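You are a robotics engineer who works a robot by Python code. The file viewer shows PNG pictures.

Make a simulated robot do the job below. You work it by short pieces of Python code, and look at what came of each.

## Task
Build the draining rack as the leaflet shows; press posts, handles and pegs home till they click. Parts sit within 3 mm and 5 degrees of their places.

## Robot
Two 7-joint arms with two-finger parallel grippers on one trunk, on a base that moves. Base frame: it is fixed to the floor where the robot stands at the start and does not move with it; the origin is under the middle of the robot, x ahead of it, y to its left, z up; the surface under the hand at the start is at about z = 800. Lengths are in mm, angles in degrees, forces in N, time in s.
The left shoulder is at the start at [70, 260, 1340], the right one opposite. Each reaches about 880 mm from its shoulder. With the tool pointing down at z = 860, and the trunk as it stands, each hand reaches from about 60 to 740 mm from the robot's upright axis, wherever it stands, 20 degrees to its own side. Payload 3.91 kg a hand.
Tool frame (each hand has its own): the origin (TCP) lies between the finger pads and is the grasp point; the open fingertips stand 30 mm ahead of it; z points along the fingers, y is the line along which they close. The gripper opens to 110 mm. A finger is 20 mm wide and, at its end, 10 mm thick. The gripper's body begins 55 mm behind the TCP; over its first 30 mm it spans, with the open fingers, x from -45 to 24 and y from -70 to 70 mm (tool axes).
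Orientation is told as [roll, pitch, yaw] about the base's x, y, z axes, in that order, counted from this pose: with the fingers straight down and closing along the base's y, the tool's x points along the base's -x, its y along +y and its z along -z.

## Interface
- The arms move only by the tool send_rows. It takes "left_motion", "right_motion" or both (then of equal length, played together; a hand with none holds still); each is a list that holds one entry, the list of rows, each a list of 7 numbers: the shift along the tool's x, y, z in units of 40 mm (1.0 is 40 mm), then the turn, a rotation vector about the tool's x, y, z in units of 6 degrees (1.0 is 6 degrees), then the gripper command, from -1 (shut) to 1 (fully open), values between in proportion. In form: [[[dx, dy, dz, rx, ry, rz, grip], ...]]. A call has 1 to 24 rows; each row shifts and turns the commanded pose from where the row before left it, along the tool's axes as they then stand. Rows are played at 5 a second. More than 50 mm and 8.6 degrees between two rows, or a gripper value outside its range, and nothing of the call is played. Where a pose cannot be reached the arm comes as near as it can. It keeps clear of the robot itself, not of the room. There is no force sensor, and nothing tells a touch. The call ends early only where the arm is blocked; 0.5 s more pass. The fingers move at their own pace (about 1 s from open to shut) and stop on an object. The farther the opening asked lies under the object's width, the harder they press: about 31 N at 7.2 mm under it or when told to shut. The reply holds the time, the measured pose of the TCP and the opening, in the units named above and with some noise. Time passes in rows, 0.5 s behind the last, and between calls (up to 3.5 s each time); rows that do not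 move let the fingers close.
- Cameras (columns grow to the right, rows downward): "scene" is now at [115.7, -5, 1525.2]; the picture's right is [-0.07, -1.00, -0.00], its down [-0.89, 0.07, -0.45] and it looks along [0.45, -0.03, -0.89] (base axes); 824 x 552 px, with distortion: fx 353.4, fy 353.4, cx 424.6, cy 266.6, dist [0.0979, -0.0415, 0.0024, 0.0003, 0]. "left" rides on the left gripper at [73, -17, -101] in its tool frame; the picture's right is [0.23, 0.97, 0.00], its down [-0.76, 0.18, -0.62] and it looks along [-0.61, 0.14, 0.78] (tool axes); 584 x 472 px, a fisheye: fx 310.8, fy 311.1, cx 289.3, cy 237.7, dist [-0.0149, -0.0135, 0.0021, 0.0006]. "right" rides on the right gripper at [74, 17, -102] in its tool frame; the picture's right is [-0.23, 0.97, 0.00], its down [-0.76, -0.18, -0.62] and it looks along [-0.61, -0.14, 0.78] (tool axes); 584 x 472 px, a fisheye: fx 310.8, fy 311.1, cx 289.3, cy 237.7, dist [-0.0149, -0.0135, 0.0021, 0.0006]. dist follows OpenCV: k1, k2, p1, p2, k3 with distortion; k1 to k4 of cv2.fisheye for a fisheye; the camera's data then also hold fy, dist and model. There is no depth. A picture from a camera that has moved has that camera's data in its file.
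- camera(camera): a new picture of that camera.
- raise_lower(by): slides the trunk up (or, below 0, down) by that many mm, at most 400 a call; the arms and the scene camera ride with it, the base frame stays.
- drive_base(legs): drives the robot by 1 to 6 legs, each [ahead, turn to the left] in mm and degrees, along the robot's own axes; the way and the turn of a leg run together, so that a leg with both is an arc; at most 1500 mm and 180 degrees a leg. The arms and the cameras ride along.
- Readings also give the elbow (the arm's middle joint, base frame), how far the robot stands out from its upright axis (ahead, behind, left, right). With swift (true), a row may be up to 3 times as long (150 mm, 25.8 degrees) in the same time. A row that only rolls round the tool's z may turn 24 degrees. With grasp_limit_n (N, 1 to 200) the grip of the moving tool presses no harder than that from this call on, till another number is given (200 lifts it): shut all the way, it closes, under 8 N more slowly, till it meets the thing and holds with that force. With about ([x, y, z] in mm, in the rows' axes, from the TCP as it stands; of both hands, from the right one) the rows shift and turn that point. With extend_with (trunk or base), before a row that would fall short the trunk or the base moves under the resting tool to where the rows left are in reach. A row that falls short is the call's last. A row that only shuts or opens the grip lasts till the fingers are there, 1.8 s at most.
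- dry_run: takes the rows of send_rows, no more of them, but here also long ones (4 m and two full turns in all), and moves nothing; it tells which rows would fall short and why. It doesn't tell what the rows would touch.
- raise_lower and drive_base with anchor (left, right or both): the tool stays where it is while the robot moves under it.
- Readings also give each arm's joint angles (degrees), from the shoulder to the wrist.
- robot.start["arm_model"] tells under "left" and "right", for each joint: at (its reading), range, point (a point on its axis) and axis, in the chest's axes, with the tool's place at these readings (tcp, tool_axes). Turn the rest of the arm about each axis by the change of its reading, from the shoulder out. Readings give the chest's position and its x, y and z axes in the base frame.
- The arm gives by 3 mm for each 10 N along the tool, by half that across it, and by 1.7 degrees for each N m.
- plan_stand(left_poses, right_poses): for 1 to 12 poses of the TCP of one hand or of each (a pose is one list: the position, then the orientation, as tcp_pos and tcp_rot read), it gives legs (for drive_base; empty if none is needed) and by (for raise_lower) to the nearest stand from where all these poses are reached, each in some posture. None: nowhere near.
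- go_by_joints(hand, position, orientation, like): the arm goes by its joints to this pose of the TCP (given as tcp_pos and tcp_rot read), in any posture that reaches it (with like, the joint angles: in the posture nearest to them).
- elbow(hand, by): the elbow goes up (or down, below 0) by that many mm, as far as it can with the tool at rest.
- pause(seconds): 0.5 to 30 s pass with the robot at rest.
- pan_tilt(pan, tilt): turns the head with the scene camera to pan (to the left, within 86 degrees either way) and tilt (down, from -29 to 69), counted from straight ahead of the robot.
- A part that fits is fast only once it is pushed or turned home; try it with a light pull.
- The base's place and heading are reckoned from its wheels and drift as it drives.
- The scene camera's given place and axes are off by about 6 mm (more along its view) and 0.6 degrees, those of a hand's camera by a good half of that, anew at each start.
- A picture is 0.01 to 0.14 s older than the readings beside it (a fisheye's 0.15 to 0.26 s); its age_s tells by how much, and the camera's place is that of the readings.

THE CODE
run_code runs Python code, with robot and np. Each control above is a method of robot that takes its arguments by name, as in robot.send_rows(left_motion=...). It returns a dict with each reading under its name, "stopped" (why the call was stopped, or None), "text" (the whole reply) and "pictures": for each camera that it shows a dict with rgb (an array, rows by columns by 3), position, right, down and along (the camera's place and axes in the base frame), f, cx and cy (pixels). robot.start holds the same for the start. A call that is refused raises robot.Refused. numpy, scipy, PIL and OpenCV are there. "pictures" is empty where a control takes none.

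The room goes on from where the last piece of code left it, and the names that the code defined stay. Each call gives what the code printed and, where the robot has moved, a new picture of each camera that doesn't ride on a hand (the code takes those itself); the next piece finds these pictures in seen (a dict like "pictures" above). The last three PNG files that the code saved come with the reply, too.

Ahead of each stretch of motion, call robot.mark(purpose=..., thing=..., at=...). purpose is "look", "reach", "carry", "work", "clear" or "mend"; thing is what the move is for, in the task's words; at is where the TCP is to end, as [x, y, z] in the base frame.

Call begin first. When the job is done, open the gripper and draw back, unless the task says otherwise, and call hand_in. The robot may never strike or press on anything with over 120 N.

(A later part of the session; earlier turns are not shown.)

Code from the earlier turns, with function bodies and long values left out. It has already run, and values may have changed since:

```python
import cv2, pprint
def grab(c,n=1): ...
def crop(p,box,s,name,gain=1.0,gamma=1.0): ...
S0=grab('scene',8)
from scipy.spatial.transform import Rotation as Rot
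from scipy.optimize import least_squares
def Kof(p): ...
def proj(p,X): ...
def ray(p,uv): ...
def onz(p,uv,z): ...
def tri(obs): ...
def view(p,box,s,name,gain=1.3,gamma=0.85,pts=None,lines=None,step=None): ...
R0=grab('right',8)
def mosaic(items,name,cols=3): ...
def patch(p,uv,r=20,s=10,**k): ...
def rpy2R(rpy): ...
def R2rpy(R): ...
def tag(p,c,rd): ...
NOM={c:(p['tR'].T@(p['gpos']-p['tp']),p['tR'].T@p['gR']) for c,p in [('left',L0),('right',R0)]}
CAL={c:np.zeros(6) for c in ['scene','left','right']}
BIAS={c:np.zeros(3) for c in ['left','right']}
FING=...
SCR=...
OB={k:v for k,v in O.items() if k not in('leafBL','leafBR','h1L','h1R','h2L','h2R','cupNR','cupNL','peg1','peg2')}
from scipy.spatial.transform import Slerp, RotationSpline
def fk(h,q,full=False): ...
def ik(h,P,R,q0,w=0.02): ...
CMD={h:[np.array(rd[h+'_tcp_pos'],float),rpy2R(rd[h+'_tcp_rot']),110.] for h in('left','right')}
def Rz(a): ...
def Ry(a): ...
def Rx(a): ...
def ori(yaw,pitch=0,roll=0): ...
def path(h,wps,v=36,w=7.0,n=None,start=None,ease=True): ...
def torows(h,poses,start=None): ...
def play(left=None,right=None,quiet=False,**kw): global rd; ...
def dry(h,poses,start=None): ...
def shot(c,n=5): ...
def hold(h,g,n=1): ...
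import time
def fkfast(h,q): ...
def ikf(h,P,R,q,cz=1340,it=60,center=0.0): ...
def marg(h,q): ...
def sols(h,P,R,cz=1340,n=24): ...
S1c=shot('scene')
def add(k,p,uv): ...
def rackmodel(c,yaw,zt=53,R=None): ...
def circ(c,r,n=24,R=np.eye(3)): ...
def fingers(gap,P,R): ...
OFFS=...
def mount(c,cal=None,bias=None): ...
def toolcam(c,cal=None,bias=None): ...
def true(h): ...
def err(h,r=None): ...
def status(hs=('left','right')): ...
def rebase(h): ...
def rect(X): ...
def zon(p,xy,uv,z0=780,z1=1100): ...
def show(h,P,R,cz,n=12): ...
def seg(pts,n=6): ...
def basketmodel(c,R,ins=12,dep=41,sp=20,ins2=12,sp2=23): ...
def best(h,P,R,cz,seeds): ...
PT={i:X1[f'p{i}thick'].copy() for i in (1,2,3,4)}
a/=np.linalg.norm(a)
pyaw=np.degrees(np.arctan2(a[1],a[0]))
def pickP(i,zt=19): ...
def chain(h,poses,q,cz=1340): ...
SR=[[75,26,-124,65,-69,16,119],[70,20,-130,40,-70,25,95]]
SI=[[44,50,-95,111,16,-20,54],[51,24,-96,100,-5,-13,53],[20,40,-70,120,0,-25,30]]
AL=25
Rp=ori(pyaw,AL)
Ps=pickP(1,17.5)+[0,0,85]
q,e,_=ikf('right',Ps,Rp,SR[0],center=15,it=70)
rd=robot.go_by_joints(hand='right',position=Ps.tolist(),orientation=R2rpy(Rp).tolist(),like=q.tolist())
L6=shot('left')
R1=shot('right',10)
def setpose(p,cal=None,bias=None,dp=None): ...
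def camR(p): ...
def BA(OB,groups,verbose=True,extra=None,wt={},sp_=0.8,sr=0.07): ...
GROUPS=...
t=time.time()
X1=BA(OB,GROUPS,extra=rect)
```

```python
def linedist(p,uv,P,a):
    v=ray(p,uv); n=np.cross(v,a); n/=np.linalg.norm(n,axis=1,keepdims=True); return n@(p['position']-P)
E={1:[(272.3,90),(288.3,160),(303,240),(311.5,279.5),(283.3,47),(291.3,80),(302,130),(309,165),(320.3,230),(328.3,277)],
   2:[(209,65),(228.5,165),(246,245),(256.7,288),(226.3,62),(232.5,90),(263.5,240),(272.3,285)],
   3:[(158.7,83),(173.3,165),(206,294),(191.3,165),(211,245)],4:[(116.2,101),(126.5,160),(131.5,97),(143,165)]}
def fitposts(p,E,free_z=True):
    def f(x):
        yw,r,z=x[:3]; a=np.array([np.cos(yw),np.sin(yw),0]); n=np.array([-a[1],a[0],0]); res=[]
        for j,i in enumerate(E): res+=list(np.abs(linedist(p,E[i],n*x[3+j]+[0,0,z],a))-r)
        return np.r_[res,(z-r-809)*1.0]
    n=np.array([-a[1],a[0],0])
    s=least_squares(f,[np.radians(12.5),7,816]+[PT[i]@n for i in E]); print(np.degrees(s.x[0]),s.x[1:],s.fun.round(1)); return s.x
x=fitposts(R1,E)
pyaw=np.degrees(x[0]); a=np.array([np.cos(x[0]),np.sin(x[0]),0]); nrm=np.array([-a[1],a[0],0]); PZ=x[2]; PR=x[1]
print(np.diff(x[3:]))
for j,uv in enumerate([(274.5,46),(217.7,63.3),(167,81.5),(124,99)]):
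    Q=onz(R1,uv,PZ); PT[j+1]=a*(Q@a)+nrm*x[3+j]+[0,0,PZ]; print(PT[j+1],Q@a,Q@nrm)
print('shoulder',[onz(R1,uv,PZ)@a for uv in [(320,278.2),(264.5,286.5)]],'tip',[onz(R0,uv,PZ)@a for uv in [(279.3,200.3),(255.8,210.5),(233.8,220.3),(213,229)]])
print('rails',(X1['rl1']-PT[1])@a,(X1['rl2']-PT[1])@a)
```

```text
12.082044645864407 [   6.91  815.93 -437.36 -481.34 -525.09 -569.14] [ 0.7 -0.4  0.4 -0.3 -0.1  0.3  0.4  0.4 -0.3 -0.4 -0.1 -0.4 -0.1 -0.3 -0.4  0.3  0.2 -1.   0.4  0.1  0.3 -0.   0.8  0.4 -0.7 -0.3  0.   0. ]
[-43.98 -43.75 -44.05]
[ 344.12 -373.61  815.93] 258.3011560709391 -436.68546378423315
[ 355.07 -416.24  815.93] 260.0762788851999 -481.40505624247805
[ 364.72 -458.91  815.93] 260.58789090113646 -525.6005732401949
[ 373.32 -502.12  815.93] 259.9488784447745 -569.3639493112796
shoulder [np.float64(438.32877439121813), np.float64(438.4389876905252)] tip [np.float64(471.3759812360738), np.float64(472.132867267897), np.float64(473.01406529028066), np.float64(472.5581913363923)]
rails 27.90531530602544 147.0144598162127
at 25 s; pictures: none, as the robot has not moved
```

```python
pyaw=12.3; a=Rz(pyaw)@[1,0,0]; nrm=Rz(pyaw)@[0,1,0]; Rp=ori(pyaw,AL)
ZT=18.0
Pg=pickP(1,ZT); print(Pg)
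CMD['right'][0]=CMD['right'][0]+np.array([-0.6,1.2,0.5])
pl=path('right',[(Pg+[0,0,36],Rp,28)],v=18); pl=[[p,R,28] for p,R,g in pl]; pl+=[pl[-1]]
play(right=pl)
R2=shot('right',8)
def postmodel(P,a,cam,L=179,r=7,L2=212,r2=4.5):
    out=[]
    for s0,s1,rr in((0,L,r),(L,L2,r2)):
        S=np.linspace(s0,s1,20)[:,None]*a+P; v=S-cam['position']; v-=np.outer(v@a,a); dist=np.linalg.norm(v,axis=1,keepdims=True); v/=dist; n=np.cross(v,a)
        for sg in(-1,1): out.append(S+sg*rr*n*np.sqrt(1-(rr/dist)**2)-v*rr*rr/dist)
    e1=np.cross(a,[0,1,0.3]); e1/=np.linalg.norm(e1); M=np.array([e1,np.cross(a,e1),a]).T
    out+=[circ(P,r,R=M),circ(P+a*L,r,R=M),circ(P+a*L2,r2,R=M)]
    return [proj(cam,l) for l in out]
view(R2,(60,0,420,320),4,'a.png',lines=sum([postmodel(PT[i],a,R2) for i in PT],[]))
```

```text
[ 454.15 -349.62  832.24]
right [ 454.23 -349.99  867.29] [-0.02 24.96 12.51] gap 28.5 err [ 0.09 -0.37 -0.96] [-0.01 -0.05  0.22] q [81.0, 28.4, -126.6, 74.5, -69.3, 17.0, 123.6] elb [406.0, -416.3, 1266.8]
 t 26.4 chest [0.7, 1.1, 1336.8] stopped None
at 26 s; pictures: scene, a.png
```

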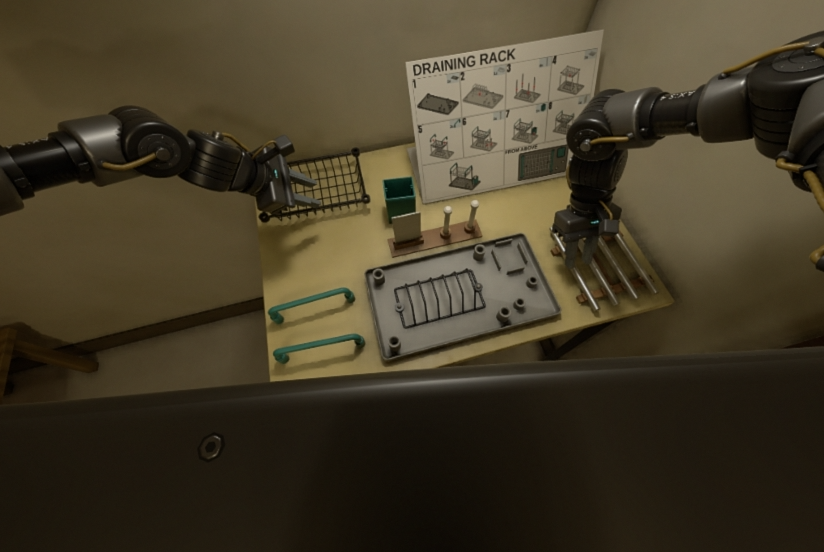

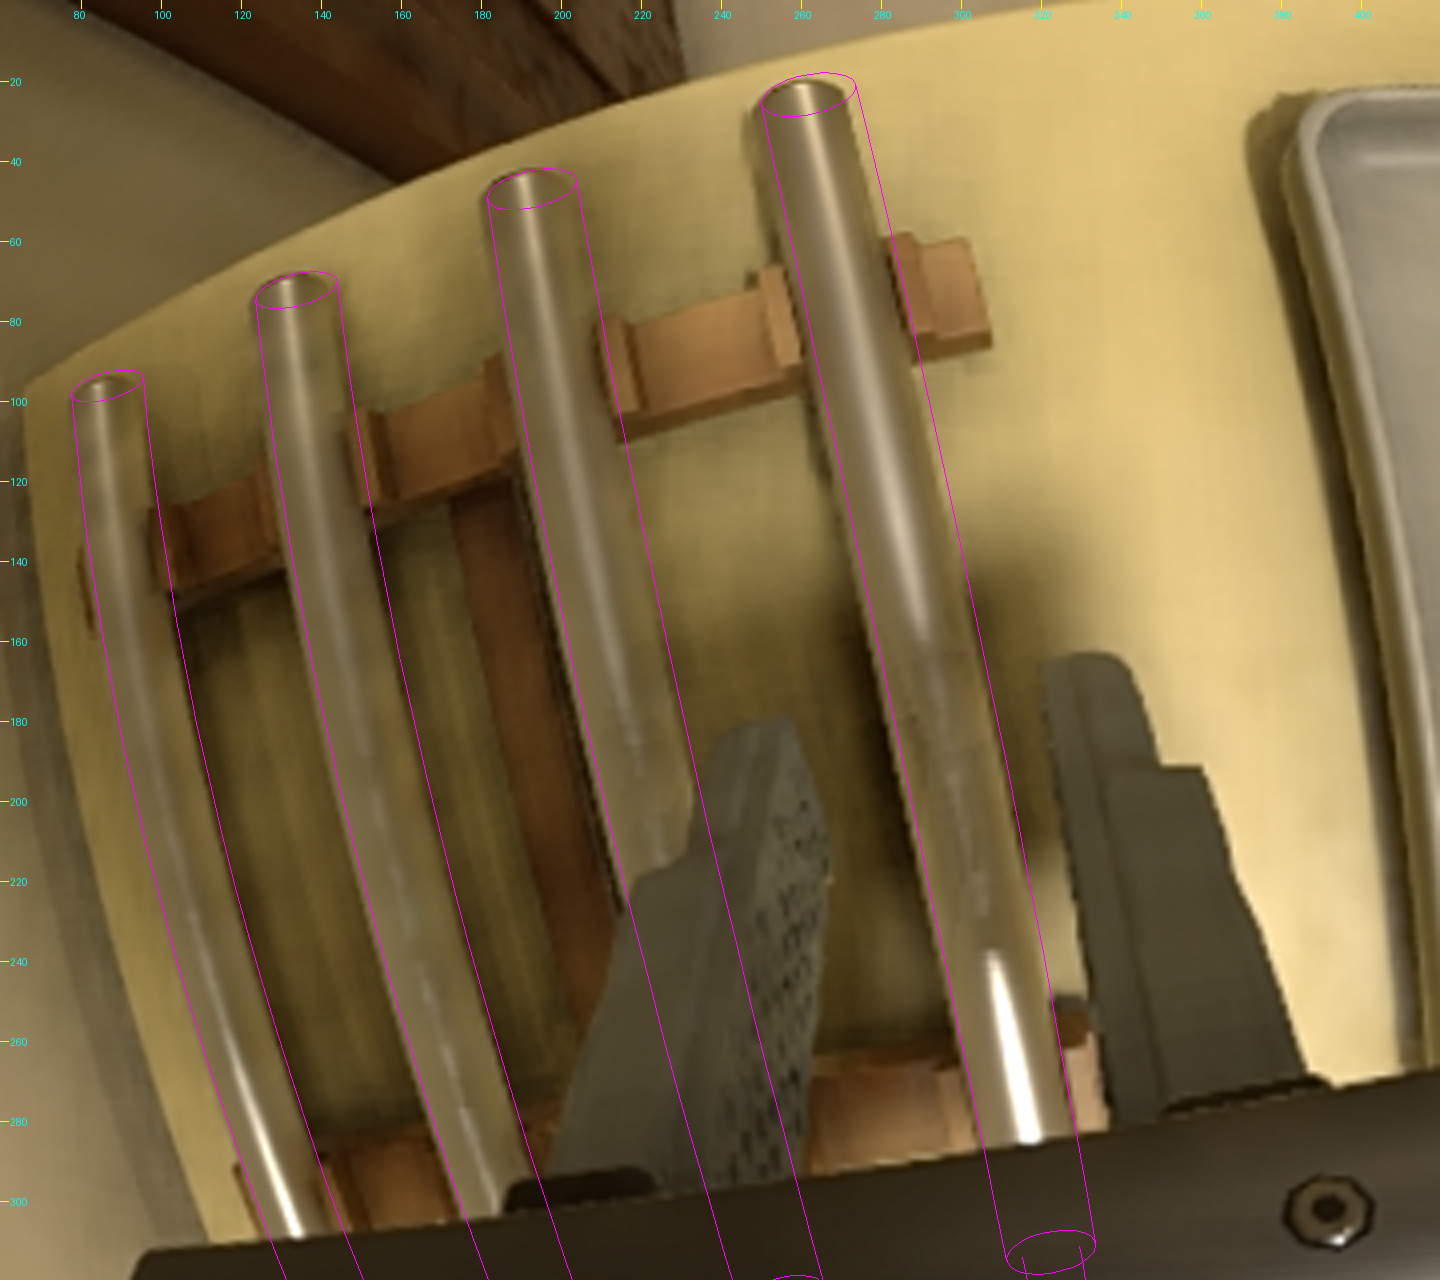

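```python
PT[1]=PT[1]-0.8*nrm+0.8*a; PT[2]=PT[2]-0.6*nrm
Pg=pickP(1,ZT)+[0,0,0.8]
play(right=path('right',[(Pg,Rp,28)],v=16)+[[Pg,Rp,0]]*2)
R3=shot('right',8)
view(R3,(160,0,420,320),4,'a.png',lines=postmodel(PT[1],a,R3))
```

```text
right [ 455.92 -349.53  832.5 ] [ 0.02 25.14 12.44] gap 13.0 err [ 0.82  0.7  -0.54] [-0.01  0.14  0.13] q [76.6, 25.7, -127.4, 67.3, -67.1, 17.6, 120.7] elb [407.6, -403.2, 1235.9]
 t 28.4 chest [0.7, 1.0, 1336.8] stopped None
at 28 s; pictures: scene, a.png
```

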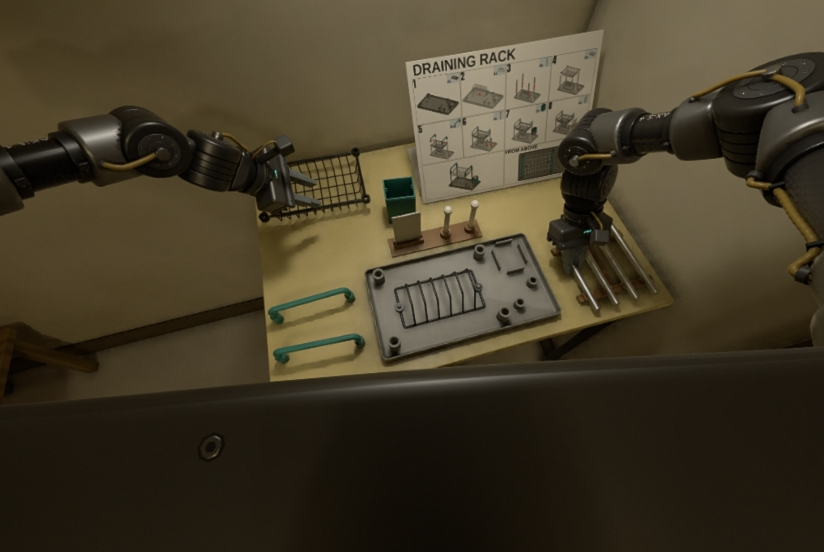

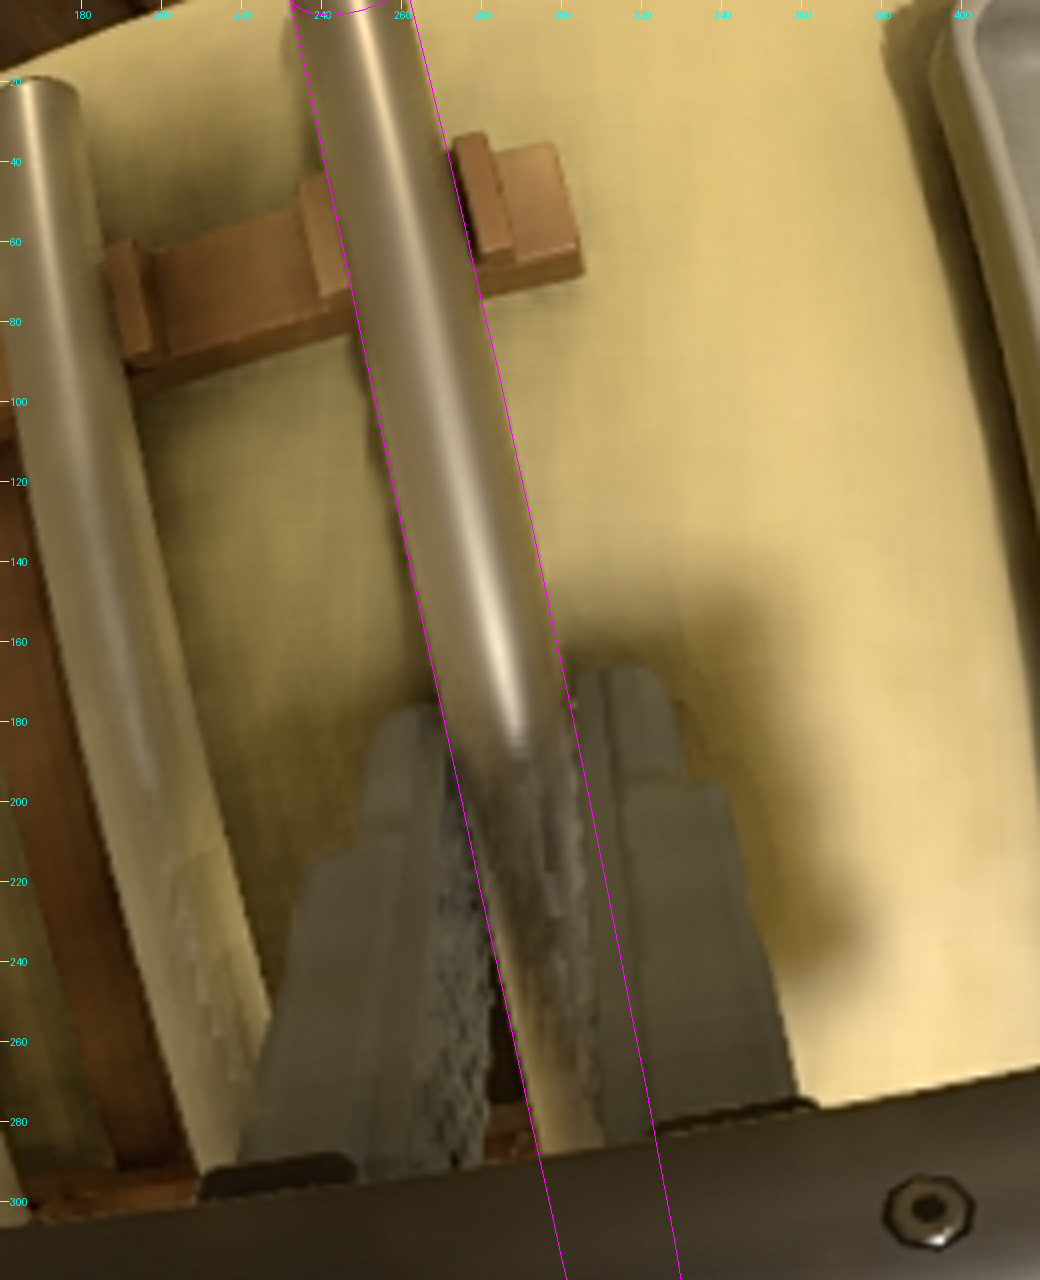

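```python
def slerp(Ra,Rb,t): return Slerp([0,1],Rot.from_matrix([Ra,Rb]))(t).as_matrix()
foot=Rp.T@(PT[1]-(Pg+[0.3,0.3,-0.3])); foot[1]=0; axt=Rp.T@a; print(foot,axt)
def insP(k,Ri,zf): return np.r_[X1[k][:2],zf]-Ri@foot
def carry(k,yw,mid,zmid=1010):
    Ri=ori(yw,AL-90); P0=CMD['right'][0].copy(); Ph=insP(k,Ri,846)
    wps=[(P0+[-2,0,45],Rp,0),(np.r_[mid,zmid],slerp(Rp,Ri,0.55),0),(Ph+[0,0,42],Ri,0),(Ph,Ri,0)]
    pl=path('right',wps,v=36,w=7.5); pl+=[pl[-1]]*2
    for P,R,g in pl[::2]: print(P,'foot',P+R@foot,'top',P+R@(foot+axt*212),'cam',P+R@[73,17,-101])
    return pl,Ri,Ph
pl,Ri,Ph=carry('D',60,(445,-190))
print(len(pl)); r=dry('right',pl)
```

```text
[95.27  0.   62.98] [-0.91 -0.   -0.42]
[ 454.51 -350.23  846.71] foot [ 344.14 -374.29  829.9 ] top [ 551.28 -329.13  829.9 ] cam [ 427.96 -338.62  969.1 ]
[ 451.96 -346.68  900.06] foot [ 344.47 -373.91  872.73] top [ 548.75 -320.86  892.63] cam [ 415.11 -343.68 1020.28]
[ 449.52 -316.92  947.82] foot [ 352.06 -348.43  897.3 ] top [ 542.84 -282.67  962.29] cam [ 391.75 -334.12 1058.21]
[ 447.35 -267.49  986.37] foot [ 364.29 -299.1   914.64] top [ 532.49 -228.34 1022.56] cam [ 372.99 -304.87 1080.67]
[ 445.57 -211.25 1007.9 ] foot [ 380.38 -238.78  918.26] top [ 518.33 -171.03 1064.29] cam [ 359.95 -267.56 1080.83]
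[ 444.16 -149.08 1009.84] foot [ 397.64 -169.31  907.52] top [ 502.39 -111.34 1082.48] cam [ 353.49 -220.76 1059.44]
[ 443.12  -80.69 1009.06] foot [410.94 -93.7  900.25] top [ 489.32  -46.79 1091.56] cam [ 352.18 -161.81 1040.19]
[ 442.24  -12.31 1007.42] foot [424.28 -16.88 894.73] top [ 475.84   16.26 1097.67] cam [ 353.86 -100.94 1019.83]
[ 441.51   50.87 1003.46] foot [442.17  59.31 889.56] top [ 457.59   70.15 1100.72] cam [360.81 -44.75 990.68]
[441.43  58.72 970.36] foot [449.83  73.28 857.4 ] top [ 449.83   73.28 1069.4 ] cam [365.51 -38.77 946.89]
[441.43  58.72 958.96] foot [449.83  73.28 846.  ] top [ 449.83   73.28 1058.  ] cam [365.51 -38.77 935.49]
22
every row is in reach
at 28 s; pictures: scene
```

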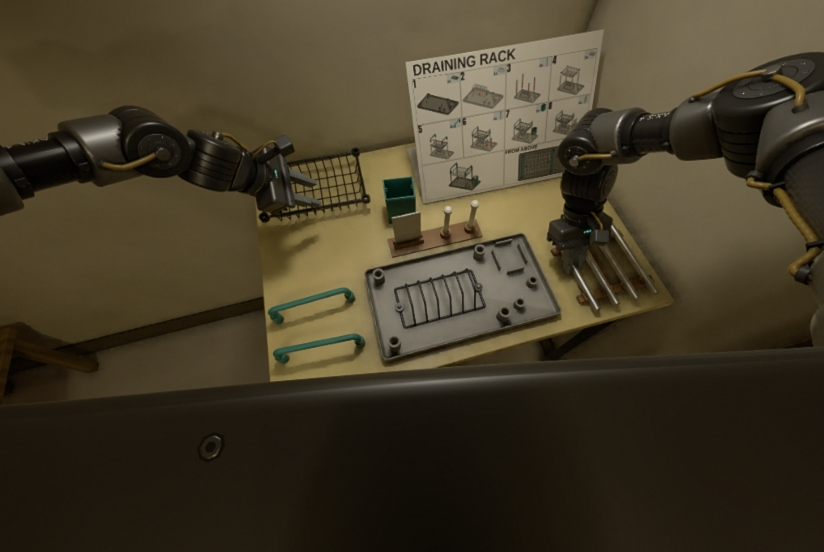

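```python
robot.mark(purpose='carry',thing='post',at=insP('D',Ri,806).tolist())
play(right=pl)
R4=shot('right',8); L7=shot('left',8); S6=shot('scene',8)
def show_post(k,Rr,Lc,Sc):
    P,R=Rr['tp'],Rr['tR']; F=P+R@foot; A_=R@axt; print('foot',F,'socket',X1[k],'axis',A_*100)
    u=proj(Sc,X1[k])[0]
    im1=view(Sc,(u[0]-45,u[1]-60,u[0]+45,u[1]+30),9,None,lines=postmodel(F,A_,Sc)+[proj(Sc,circ(X1[k],12))])
    im2=view(Rr,(180,0,420,300),3,None,lines=postmodel(F,A_,Rr))
    mosaic([im1,im2],'a.png',2)
    if Lc is not None:
        u=proj(Lc,X1[k])[0]; view(Lc,(u[0]-50,u[1]-50,u[0]+70,u[1]+50),10,'b.png',lines=postmodel(F,A_,Lc)+[proj(Lc,circ(X1[k],12))])
    view(Rr,(0,0,584,472),2.5,'c.png')
show_post('D',R4,L7,S6)
```

```text
time_s: 31.7
left_tcp_pos: [600.4, 211.0, 936.0]
left_tcp_rot: [-19.5, 31.2, 89.9]
left_finger_gap: 34.5
left_joint angles: [71.5, 42.0, -98.2, 88.7, -33.2, -4.5, -135.0]
left_elbow: [357.0, 489.4, 1239.9]
right_tcp_pos: [446.3, -200.7, 1006.9]
right_tcp_rot: [10.4, -18.3, 32.1]
right_finger_gap: 13.0
right_joint angles: [90.8, 44.6, -111.4, 124.6, -51.3, -16.0, 129.5]
right_elbow: [359.8, -502.1, 1328.8]
right joints allow a turn about the tool's z of: [40.0, -300.0]
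trunk travel left (down, up): [-848.0, 92.0]
robot x, y, heading: [1.8, -0.7, 0.2]
stands out: [637.0, 284.0, 565.0, 581.0]
chest position: [1.3, -0.0, 1338.4]
chest axes: [[1.0, 0.0002, -0.0005], [-0.0002, 1.0, -0.0002], [0.0005, 0.0002, 1.0]]
head pan, tilt: [-4.2, 63.1]
stopped in row 11 (right hand): the arm was blocked; the commanded pose is now the measured one
right [ 445.76 -201.31 1006.87] [ 10.46 -18.37  31.96] gap 13.0 err [   4.33 -260.04   47.91] [-27.98  38.25 -19.29] q [90.8, 44.6, -111.4, 124.6, -51.3, -16.0, 129.5] elb [359.8, -502.1, 1328.8]
 t 31.7 chest [1.3, -0.0, 1338.4] stopped stopped in row 11 (right hand): the arm was blocked; the commanded pose is now the measured one
Traceback (most recent call last):
  File "code44", line 3, in <module>
    play(right=pl)
    ~~~~^^^^^^^^^^
  File "code10", line 62, in play
    print(rd['text']); status(D); raise RuntimeError('stopped')
                                  ^^^^^^^^^^^^^^^^^^^^^^^^^^^^^
RuntimeError: stopped
at 32 s; pictures: scene
```

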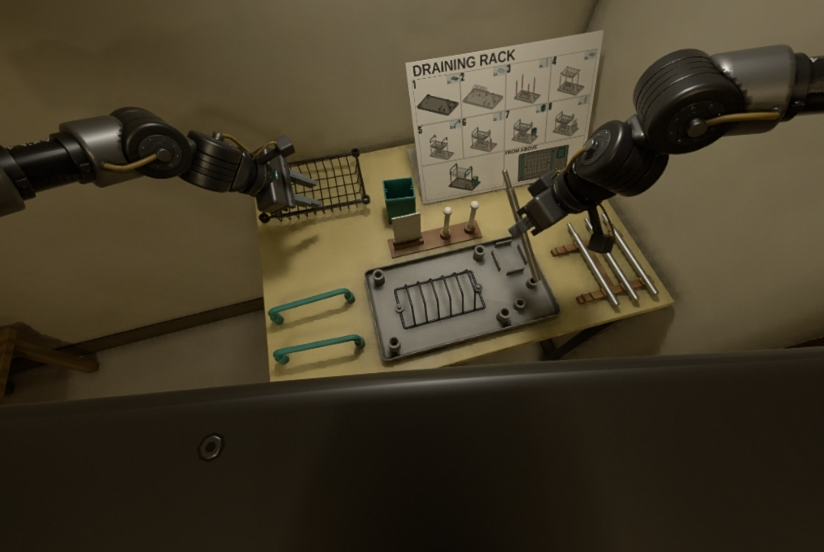

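```python
CMD['right']=[np.array(rd['right_tcp_pos'],float),rpy2R(rd['right_tcp_rot']),0.]; rebase('right')
R4=shot('right',8); S6=shot('scene',8)
view(R4,(0,0,584,472),2.5,'a.png',gain=1.6,gamma=.7)
view(S0,(480,0,824,420),3.5,'b.png',gain=2,gamma=.7)
view(R0,(0,0,330,320),4,'c.png',gain=2,gamma=.7)
```

```text
at 32 s; pictures: a.png, b.png, c.png
```

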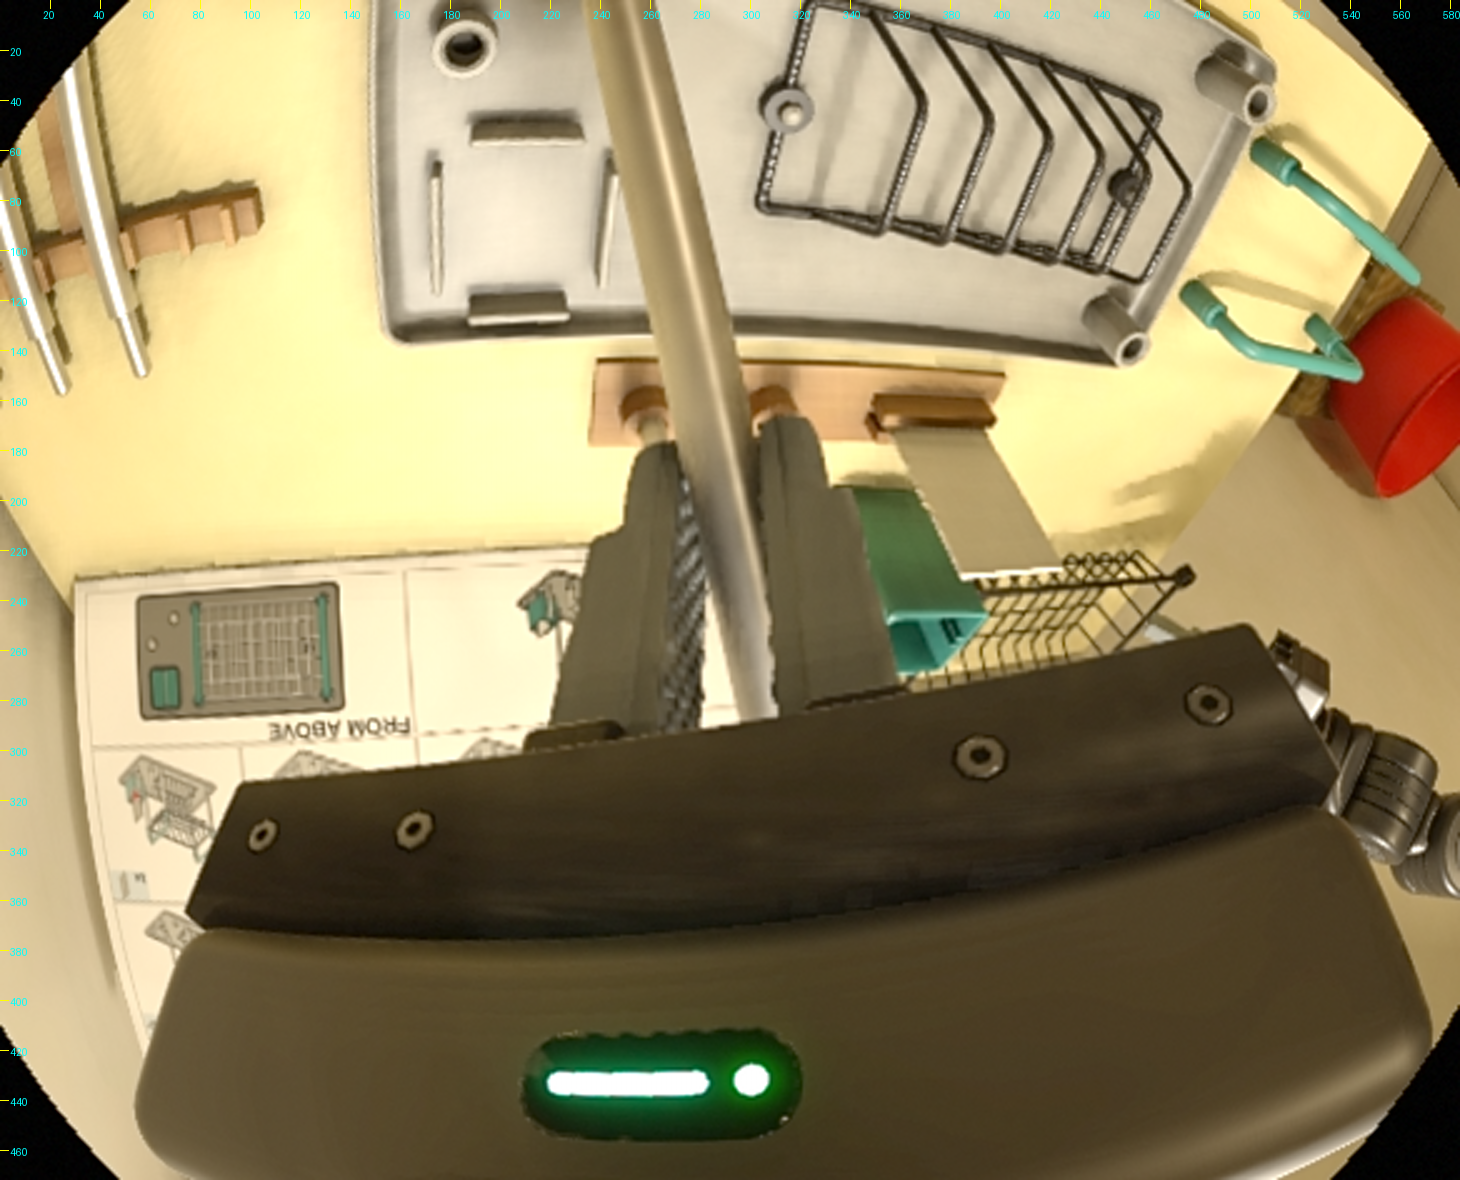

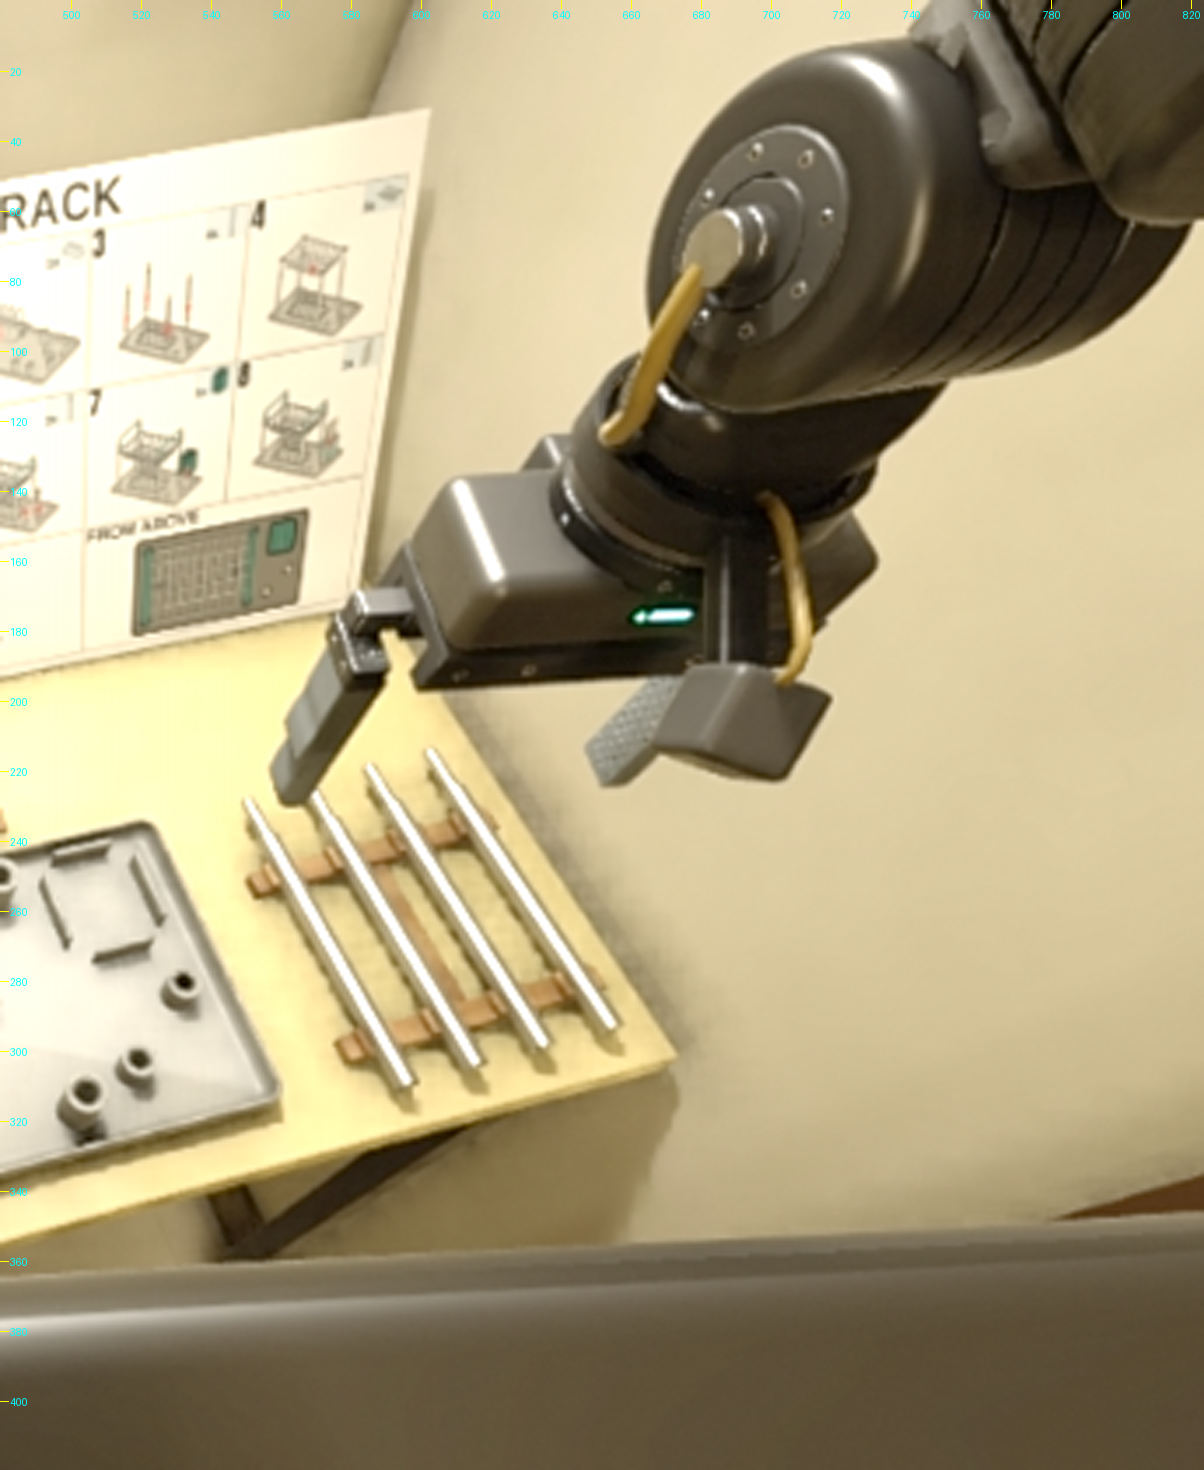

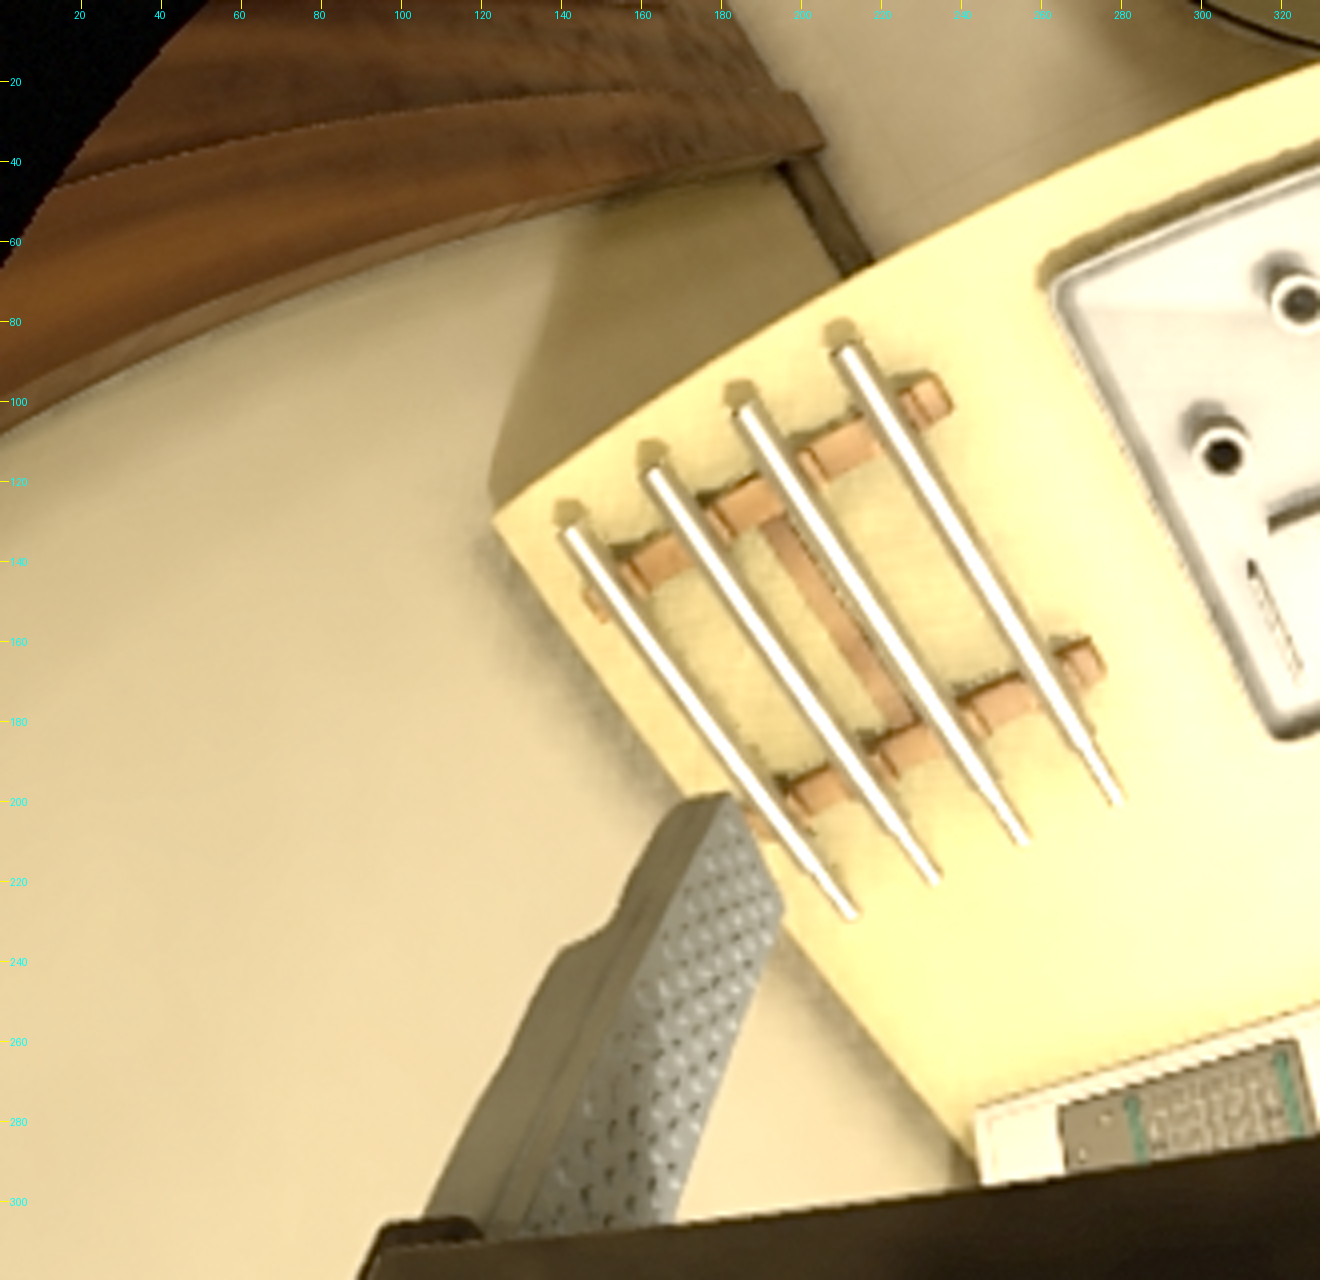

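```python
print('frame foot',onz(R0,[(206,36),(199,23),(192,21),(182,0)],0))
print('baseboard foot',onz(R0,[(199.5,39.5),(218,64)],0))
print('table edge',onz(R0,[(122.5,130),(171,198),(196,233),(243,289)],798),onz(S0,[(673,301),(607,200)],798))
# door frame / wall junction and baseboard top in two views
for z in (60,80,100): print(z,onz(R0,[(193.5,41),(211,68)],z).ravel(),onz(R1,[(229,9),(237,40)],z).ravel())
v=ray(S0,[(597,0),(586,30)]); print('corner azimuth',np.degrees(np.arctan2(v[:,1],v[:,0])),S0['position'])
view(R1,(90,0,280,110),6,'a.png',gain=2,gamma=.7)
print('frame edge',tri([(R0,(100,62)),(S0,(800,342))]))
```

```text
frame foot [[ 226.16 -566.22    0.  ]
 [ 162.76 -577.1     0.  ]
 [ 143.69 -601.23    0.  ]
 [  38.76 -614.12    0.  ]]
baseboard foot [[ 230.95 -595.2     0.  ]
 [ 355.54 -554.56    0.  ]]
table edge [[ 363.12 -548.36  798.  ]
 [ 510.13 -517.45  798.  ]
 [ 594.   -503.21  798.  ]
 [ 760.45 -465.69  798.  ]] [[ 361.16 -549.15  798.  ]
 [ 632.7  -494.59  798.  ]]
60 [ 231.48 -602.31   60.    359.35 -570.35   60.  ] [-119.2  -653.47   60.     14.31 -617.6    60.  ]
80 [ 232.61 -596.37   80.    358.33 -564.95   80.  ] [-107.95 -647.03   80.     22.83 -611.89   80.  ]
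100 [ 233.74 -590.44  100.    357.31 -559.55  100.  ] [ -96.7  -640.59  100.     31.35 -606.18  100.  ]
corner azimuth [-27.34 -27.45] [ 113.73    0.41 1523.02]
frame edge (array([ 235.83, -405.17, 1080.28]), [array([-67.5, -16.4]), array([-60.6, -22.5])])
at 32 s; pictures: a.png
```

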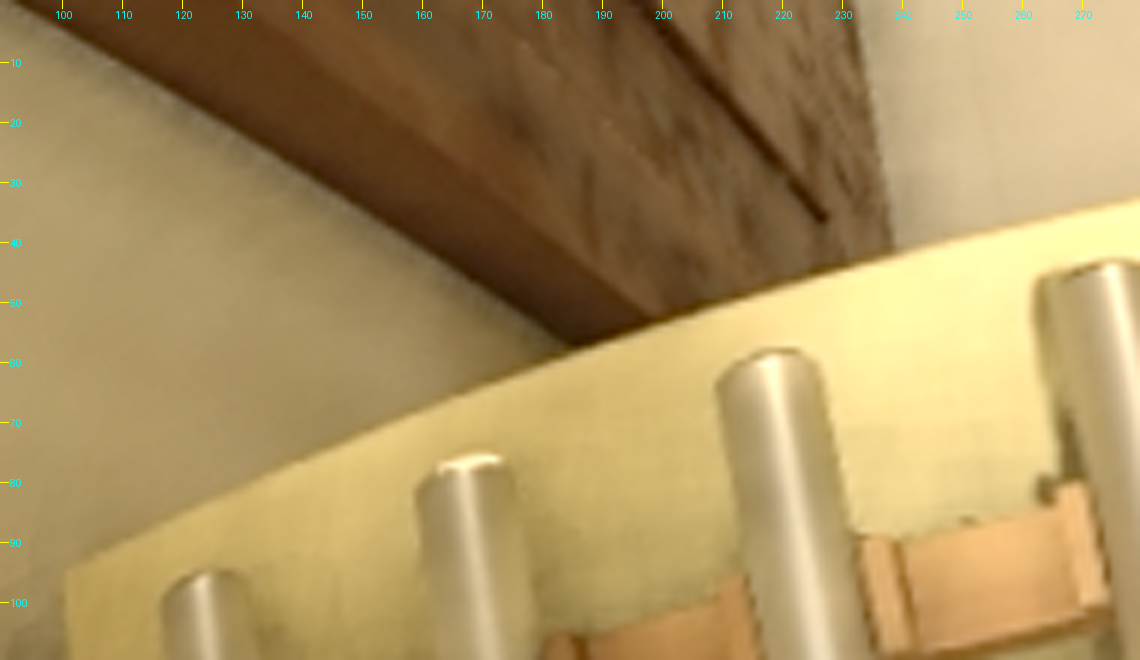

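```python
r=robot.dry_run(right_motion=[[[0,0,0.1,0,0,0,-1]]]); print({k:v for k,v in r.items() if k!='pictures'})
WN=np.array([-0.204,0.979,0]); WT=np.array([0.979,0.204,0])
def wallclear(p):   # distance of a point from wall / door frame / door
    s=p@WT; n=p@WN; d=n+636
    if s<110: d=min(d,n+598)
    else: d=min(d,np.hypot(s-110,max(n+598,0)))
    return d
def armclear(pts,P=None):
    e=pts[3]; out=[wallclear(e)-80]+[wallclear(pts[1]+(e-pts[1])*t)-65 for t in(.5,.75)]+[wallclear(e+(pts[4]-e)*t)-60 for t in(.5,1)]+[wallclear(pts[5])-55]
    return min(out)
def jpath(h,q0,q1,n=21,cz=1338):
    out=[]
    for t in np.linspace(0,1,n):
        q=q0+(q1-q0)*t; p,r,pts,_=fkfast(h,q); out.append((p+[0,0,cz],r,pts+[0,0,cz],q))
    return out
def family(h,P,R,q,cz=1338,step=6,n=40):
    q,e,pts=ikf(h,P,R,q,cz); out=[(q,pts)] if e<.5 else []
    for sg in(1,-1):
        qq=q.copy(); prev=None; loc=[]
        for _ in range(n):
            p,r,pp,ax=fkfast(h,qq); J=np.r_[np.cross(ax,p-pp).T,200*ax.T]; v=np.linalg.svd(J)[2][-1]
            v=v*(np.sign(v@prev) if prev is not None else sg*np.sign(v[2])); prev=v
            q2=qq+step*v
            if marg(h,q2)<0: break
            qq,e,pp=ikf(h,P,R,q2,cz)
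            if e>.5: break
            loc.append((qq,pp))
        out=out+loc if sg==1 else loc[::-1]+out
    return out
qR=np.array(rd['right_joint angles'])
print('now',armclear(jpath('right',qR,qR,1)[0][2]))
Ri=ori(60,AL-90); Ph=insP('D',Ri,846)
for q,pts in family('right',Ph+[0,0,35],Ri,SI[1])[::2]:
    J=jpath('right',qR,q); print(q.round(0),round(marg('right',q)),pts[3].round(0),'clear',[round(armclear(j[2])) for j in J[::4]],'footz',[round((j[0]+j[1]@foot)[2]) for j in J[::4]])
```

```text
{'stopped': None, 'text': 'every row is in reach', 'every row is in reach': ''}
now -11.876320456025837
[  82.   10. -144.  114.   41.  -41.   74.] 3 [ 438. -307. 1260.] clear [-12, 18, 51, 87, 126, 166] footz [918, 894, 880, 874, 875, 881]
[  78.   14. -137.  115.   34.  -40.   71.] 10 [ 429. -332. 1238.] clear [-12, 14, 43, 74, 108, 143] footz [918, 895, 881, 875, 876, 881]
[  73.   18. -129.  115.   28.  -39.   68.] 18 [ 416. -354. 1214.] clear [-12, 11, 36, 64, 93, 125] footz [918, 895, 881, 876, 877, 881]
[  68.   21. -121.  115.   22.  -39.   65.] 26 [ 401. -371. 1190.] clear [-12, 8, 31, 56, 82, 111] footz [918, 895, 881, 876, 877, 881]
[  63.   23. -113.  115.   16.  -38.   62.] 29 [ 384. -384. 1165.] clear [-12, 7, 27, 50, 75, 101] footz [918, 895, 881, 876, 877, 881]
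[  58.   25. -105.  115.   10.  -38.   59.] 29 [ 365. -393. 1141.] clear [-12, 5, 25, 47, 70, 96] footz [918, 895, 881, 876, 878, 881]
[ 52.  26. -96. 115.   4. -37.  56.] 29 [ 346. -398. 1117.] clear [-12, 5, 24, 46, 69, 95] footz [918, 894, 880, 876, 878, 881]
[ 46.  26. -88. 115.  -2. -37.  54.] 29 [ 325. -399. 1094.] clear [-12, 5, 25, 47, 72, 99] footz [918, 894, 880, 877, 880, 881]
[ 40.  26. -80. 115.  -7. -38.  51.] 29 [ 303. -397. 1071.] clear [-12, 6, 27, 50, 77, 102] footz [918, 894, 880, 878, 881, 881]
[ 35.  24. -72. 115. -13. -38.  48.] 29 [ 280. -390. 1050.] clear [-12, 7, 30, 56, 85, 100] footz [918, 893, 881, 880, 884, 881]
[ 29.  22. -63. 115. -19. -38.  45.] 29 [ 257. -379. 1030.] clear [-12, 9, 35, 64, 97, 106] footz [918, 893, 882, 883, 887, 881]
[ 24.  20. -55. 115. -25. -39.  42.] 29 [ 234. -364. 1012.] clear [-12, 12, 41, 74, 103, 119] footz [918, 894, 884, 887, 892, 881]
[ 19.  16. -48. 115. -31. -40.  39.] 29 [ 211. -345.  996.] clear [-12, 16, 49, 87, 113, 139] footz [918, 894, 887, 893, 898, 881]
[ 15.  12. -40. 115. -38. -41.  36.] 29 [ 189. -322.  983.] clear [-12, 20, 58, 102, 129, 165] footz [918, 895, 890, 900, 906, 881]
[ 11.   8. -33. 114. -44. -42.  33.] 30 [ 169. -294.  973.] clear [-12, 24, 68, 119, 148, 195] footz [918, 896, 895, 910, 915, 881]
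[  8.   3. -25. 114. -51. -44.  30.] 26 [ 151. -264.  967.] clear [-12, 29, 80, 137, 172, 229] footz [918, 898, 901, 921, 925, 881]
[  5.  -3. -18. 113. -57. -45.  27.] 20 [ 135. -231.  965.] clear [-12, 35, 92, 157, 198, 264] footz [918, 900, 909, 934, 937, 881]
[  4.  -9. -11. 113. -64. -47.  24.] 14 [ 124. -197.  968.] clear [-12, 41, 105, 179, 226, 289] footz [918, 903, 919, 950, 950, 881]
[  2. -15.  -4. 112. -71. -50.  21.] 8 [ 116. -163.  974.] clear [-12, 47, 119, 200, 254, 307] footz [918, 907, 930, 968, 964, 881]
[  2. -20.   3. 112. -78. -52.  18.] 3 [ 113. -129.  984.] clear [-12, 53, 132, 221, 278, 324] footz [918, 912, 944, 988, 979, 881]
at 32 s; pictures: scene
```

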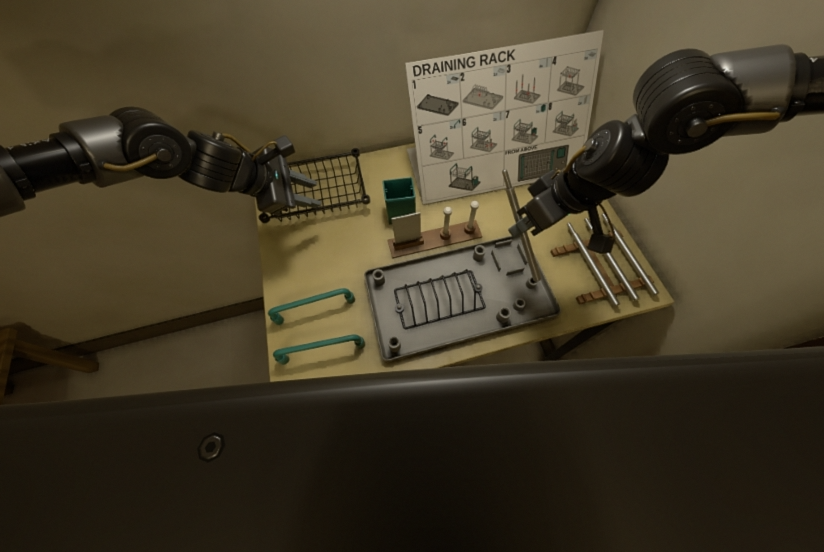

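```python
Pt=Ph+[0,0,30]
q,e,pts=ikf('right',Pt,Ri,[24,20,-55,115,-25,-39,42],1338)
for P,R,pp,_ in jpath('right',qR,q,9): print(P,'foot',P+R@foot,'top',P+R@(foot+axt*212),'cam',P+R@[73,17,-101],round(armclear(pp)))
robot.mark(purpose='carry',thing='post',at=insP('D',Ri,806).tolist())
def goj(h,P,R,q,quiet=False):
    global rd
    rd=robot.go_by_joints(hand=h,position=[float(v) for v in P],orientation=[float(v) for v in R2rpy(R)],like=[float(v) for v in q])
    CMD[h]=[np.array(P,float),R,CMD[h][2]]
    if rd['stopped']: print(rd['text']); raise RuntimeError('stopped')
    if not quiet: status([h])
goj('right',Pt,Ri,q)
pl=path('right',[(Ph,Ri,0)],v=16); play(right=pl+[pl[-1]]*2)
R4=shot('right',8); L7=shot('left',8); S6=shot('scene',8)
def show_post(k,Rr,Lc,Sc):
    P,R=Rr['tp'],Rr['tR']; F=P+R@foot; A_=R@axt; print('foot',F,'socket',X1[k],'axis',A_*100)
    u=proj(Sc,X1[k])[0]
    im1=view(Sc,(u[0]-45,u[1]-60,u[0]+45,u[1]+30),9,None,lines=postmodel(F,A_,Sc)+[proj(Sc,circ(X1[k],12))])
    im2=view(Rr,(180,0,420,300),3,None,lines=postmodel(F,A_,Rr))
    mosaic([im1,im2],'a.png',2)
    if Lc is not None:
        u=proj(Lc,X1[k])[0]; view(Lc,(u[0]-50,u[1]-50,u[0]+70,u[1]+50),10,'b.png',lines=postmodel(F,A_,Lc)+[proj(Lc,circ(X1[k],12))])
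    view(Rr,(0,0,584,472),2.5,'c.png')
show_post('D',R4,L7,S6)
```

```text
[ 444.76 -201.92 1007.06] foot [ 378.41 -229.86  918.4 ] top [ 518.4  -161.66 1062.26] cam [ 359.59 -256.98 1081.45] -12
[ 440.26 -145.65  996.42] foot [ 385.04 -174.97  900.85] top [ 502.48  -99.6  1060.44] cam [ 361.67 -221.44 1058.86] 3
[433.31 -92.02 991.13] foot [ 389.45 -117.57  888.82] top [ 483.95  -45.59 1064.42] cam [ 361.83 -183.83 1038.89] 19
[426.34 -43.47 990.97] foot [393.39 -61.35 883.09] top [ 466.21   -1.07 1072.84] cam [ 360.85 -146.12 1022.48] 37
[421.66  -2.23 994.54] foot [398.89 -10.36 882.92] top [ 452.06   33.3  1083.45] cam [ 359.86 -110.72 1009.72] 57
[420.94  29.77 999.42] foot [407.61  31.47 886.  ] top [ 443.3    57.46 1093.36] cam [359.85 -80.17 999.71] 79
[ 424.78   51.08 1002.4 ] foot [420.09  60.75 888.7 ] top [ 440.61   71.78 1099.41] cam [361.31 -56.86 990.62] 101
[432.37  60.83 999.98] foot [435.19  75.07 886.7 ] top [ 443.4    76.85 1098.54] cam [363.75 -42.67 980.02] 106
[441.43  58.72 988.96] foot [449.83  73.28 876.  ] top [ 449.83   73.28 1088.  ] cam [365.51 -38.77 965.49] 119
right [440.54  59.46 986.55] [ -0.07 -65.19  60.07] gap 13.0 err [-0.88  0.74 -2.41] [ 0.15 -0.12  0.01] q [25.1, 20.8, -58.5, 114.4, -21.6, -38.0, 41.6] elb [236.7, -371.3, 1016.2]
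 t 34.4 chest [0.4, -0.6, 1338.2] stopped None
right [441.71  60.59 956.63] [ -0.03 -65.23  59.99] gap 13.0 err [ 0.29  1.86 -2.34] [ 0.19 -0.13 -0.04] q [22.6, 20.5, -59.1, 110.1, -18.0, -33.9, 36.5] elb [225.6, -368.1, 1007.5]
 t 35.7 chest [0.5, -0.5, 1338.2] stopped None
foot [450.38  75.52 843.73] socket [449.83  73.28 835.97] axis [ -0.22  -0.34 100.  ]
at 36 s; pictures: scene, a.png, b.png, c.png
```

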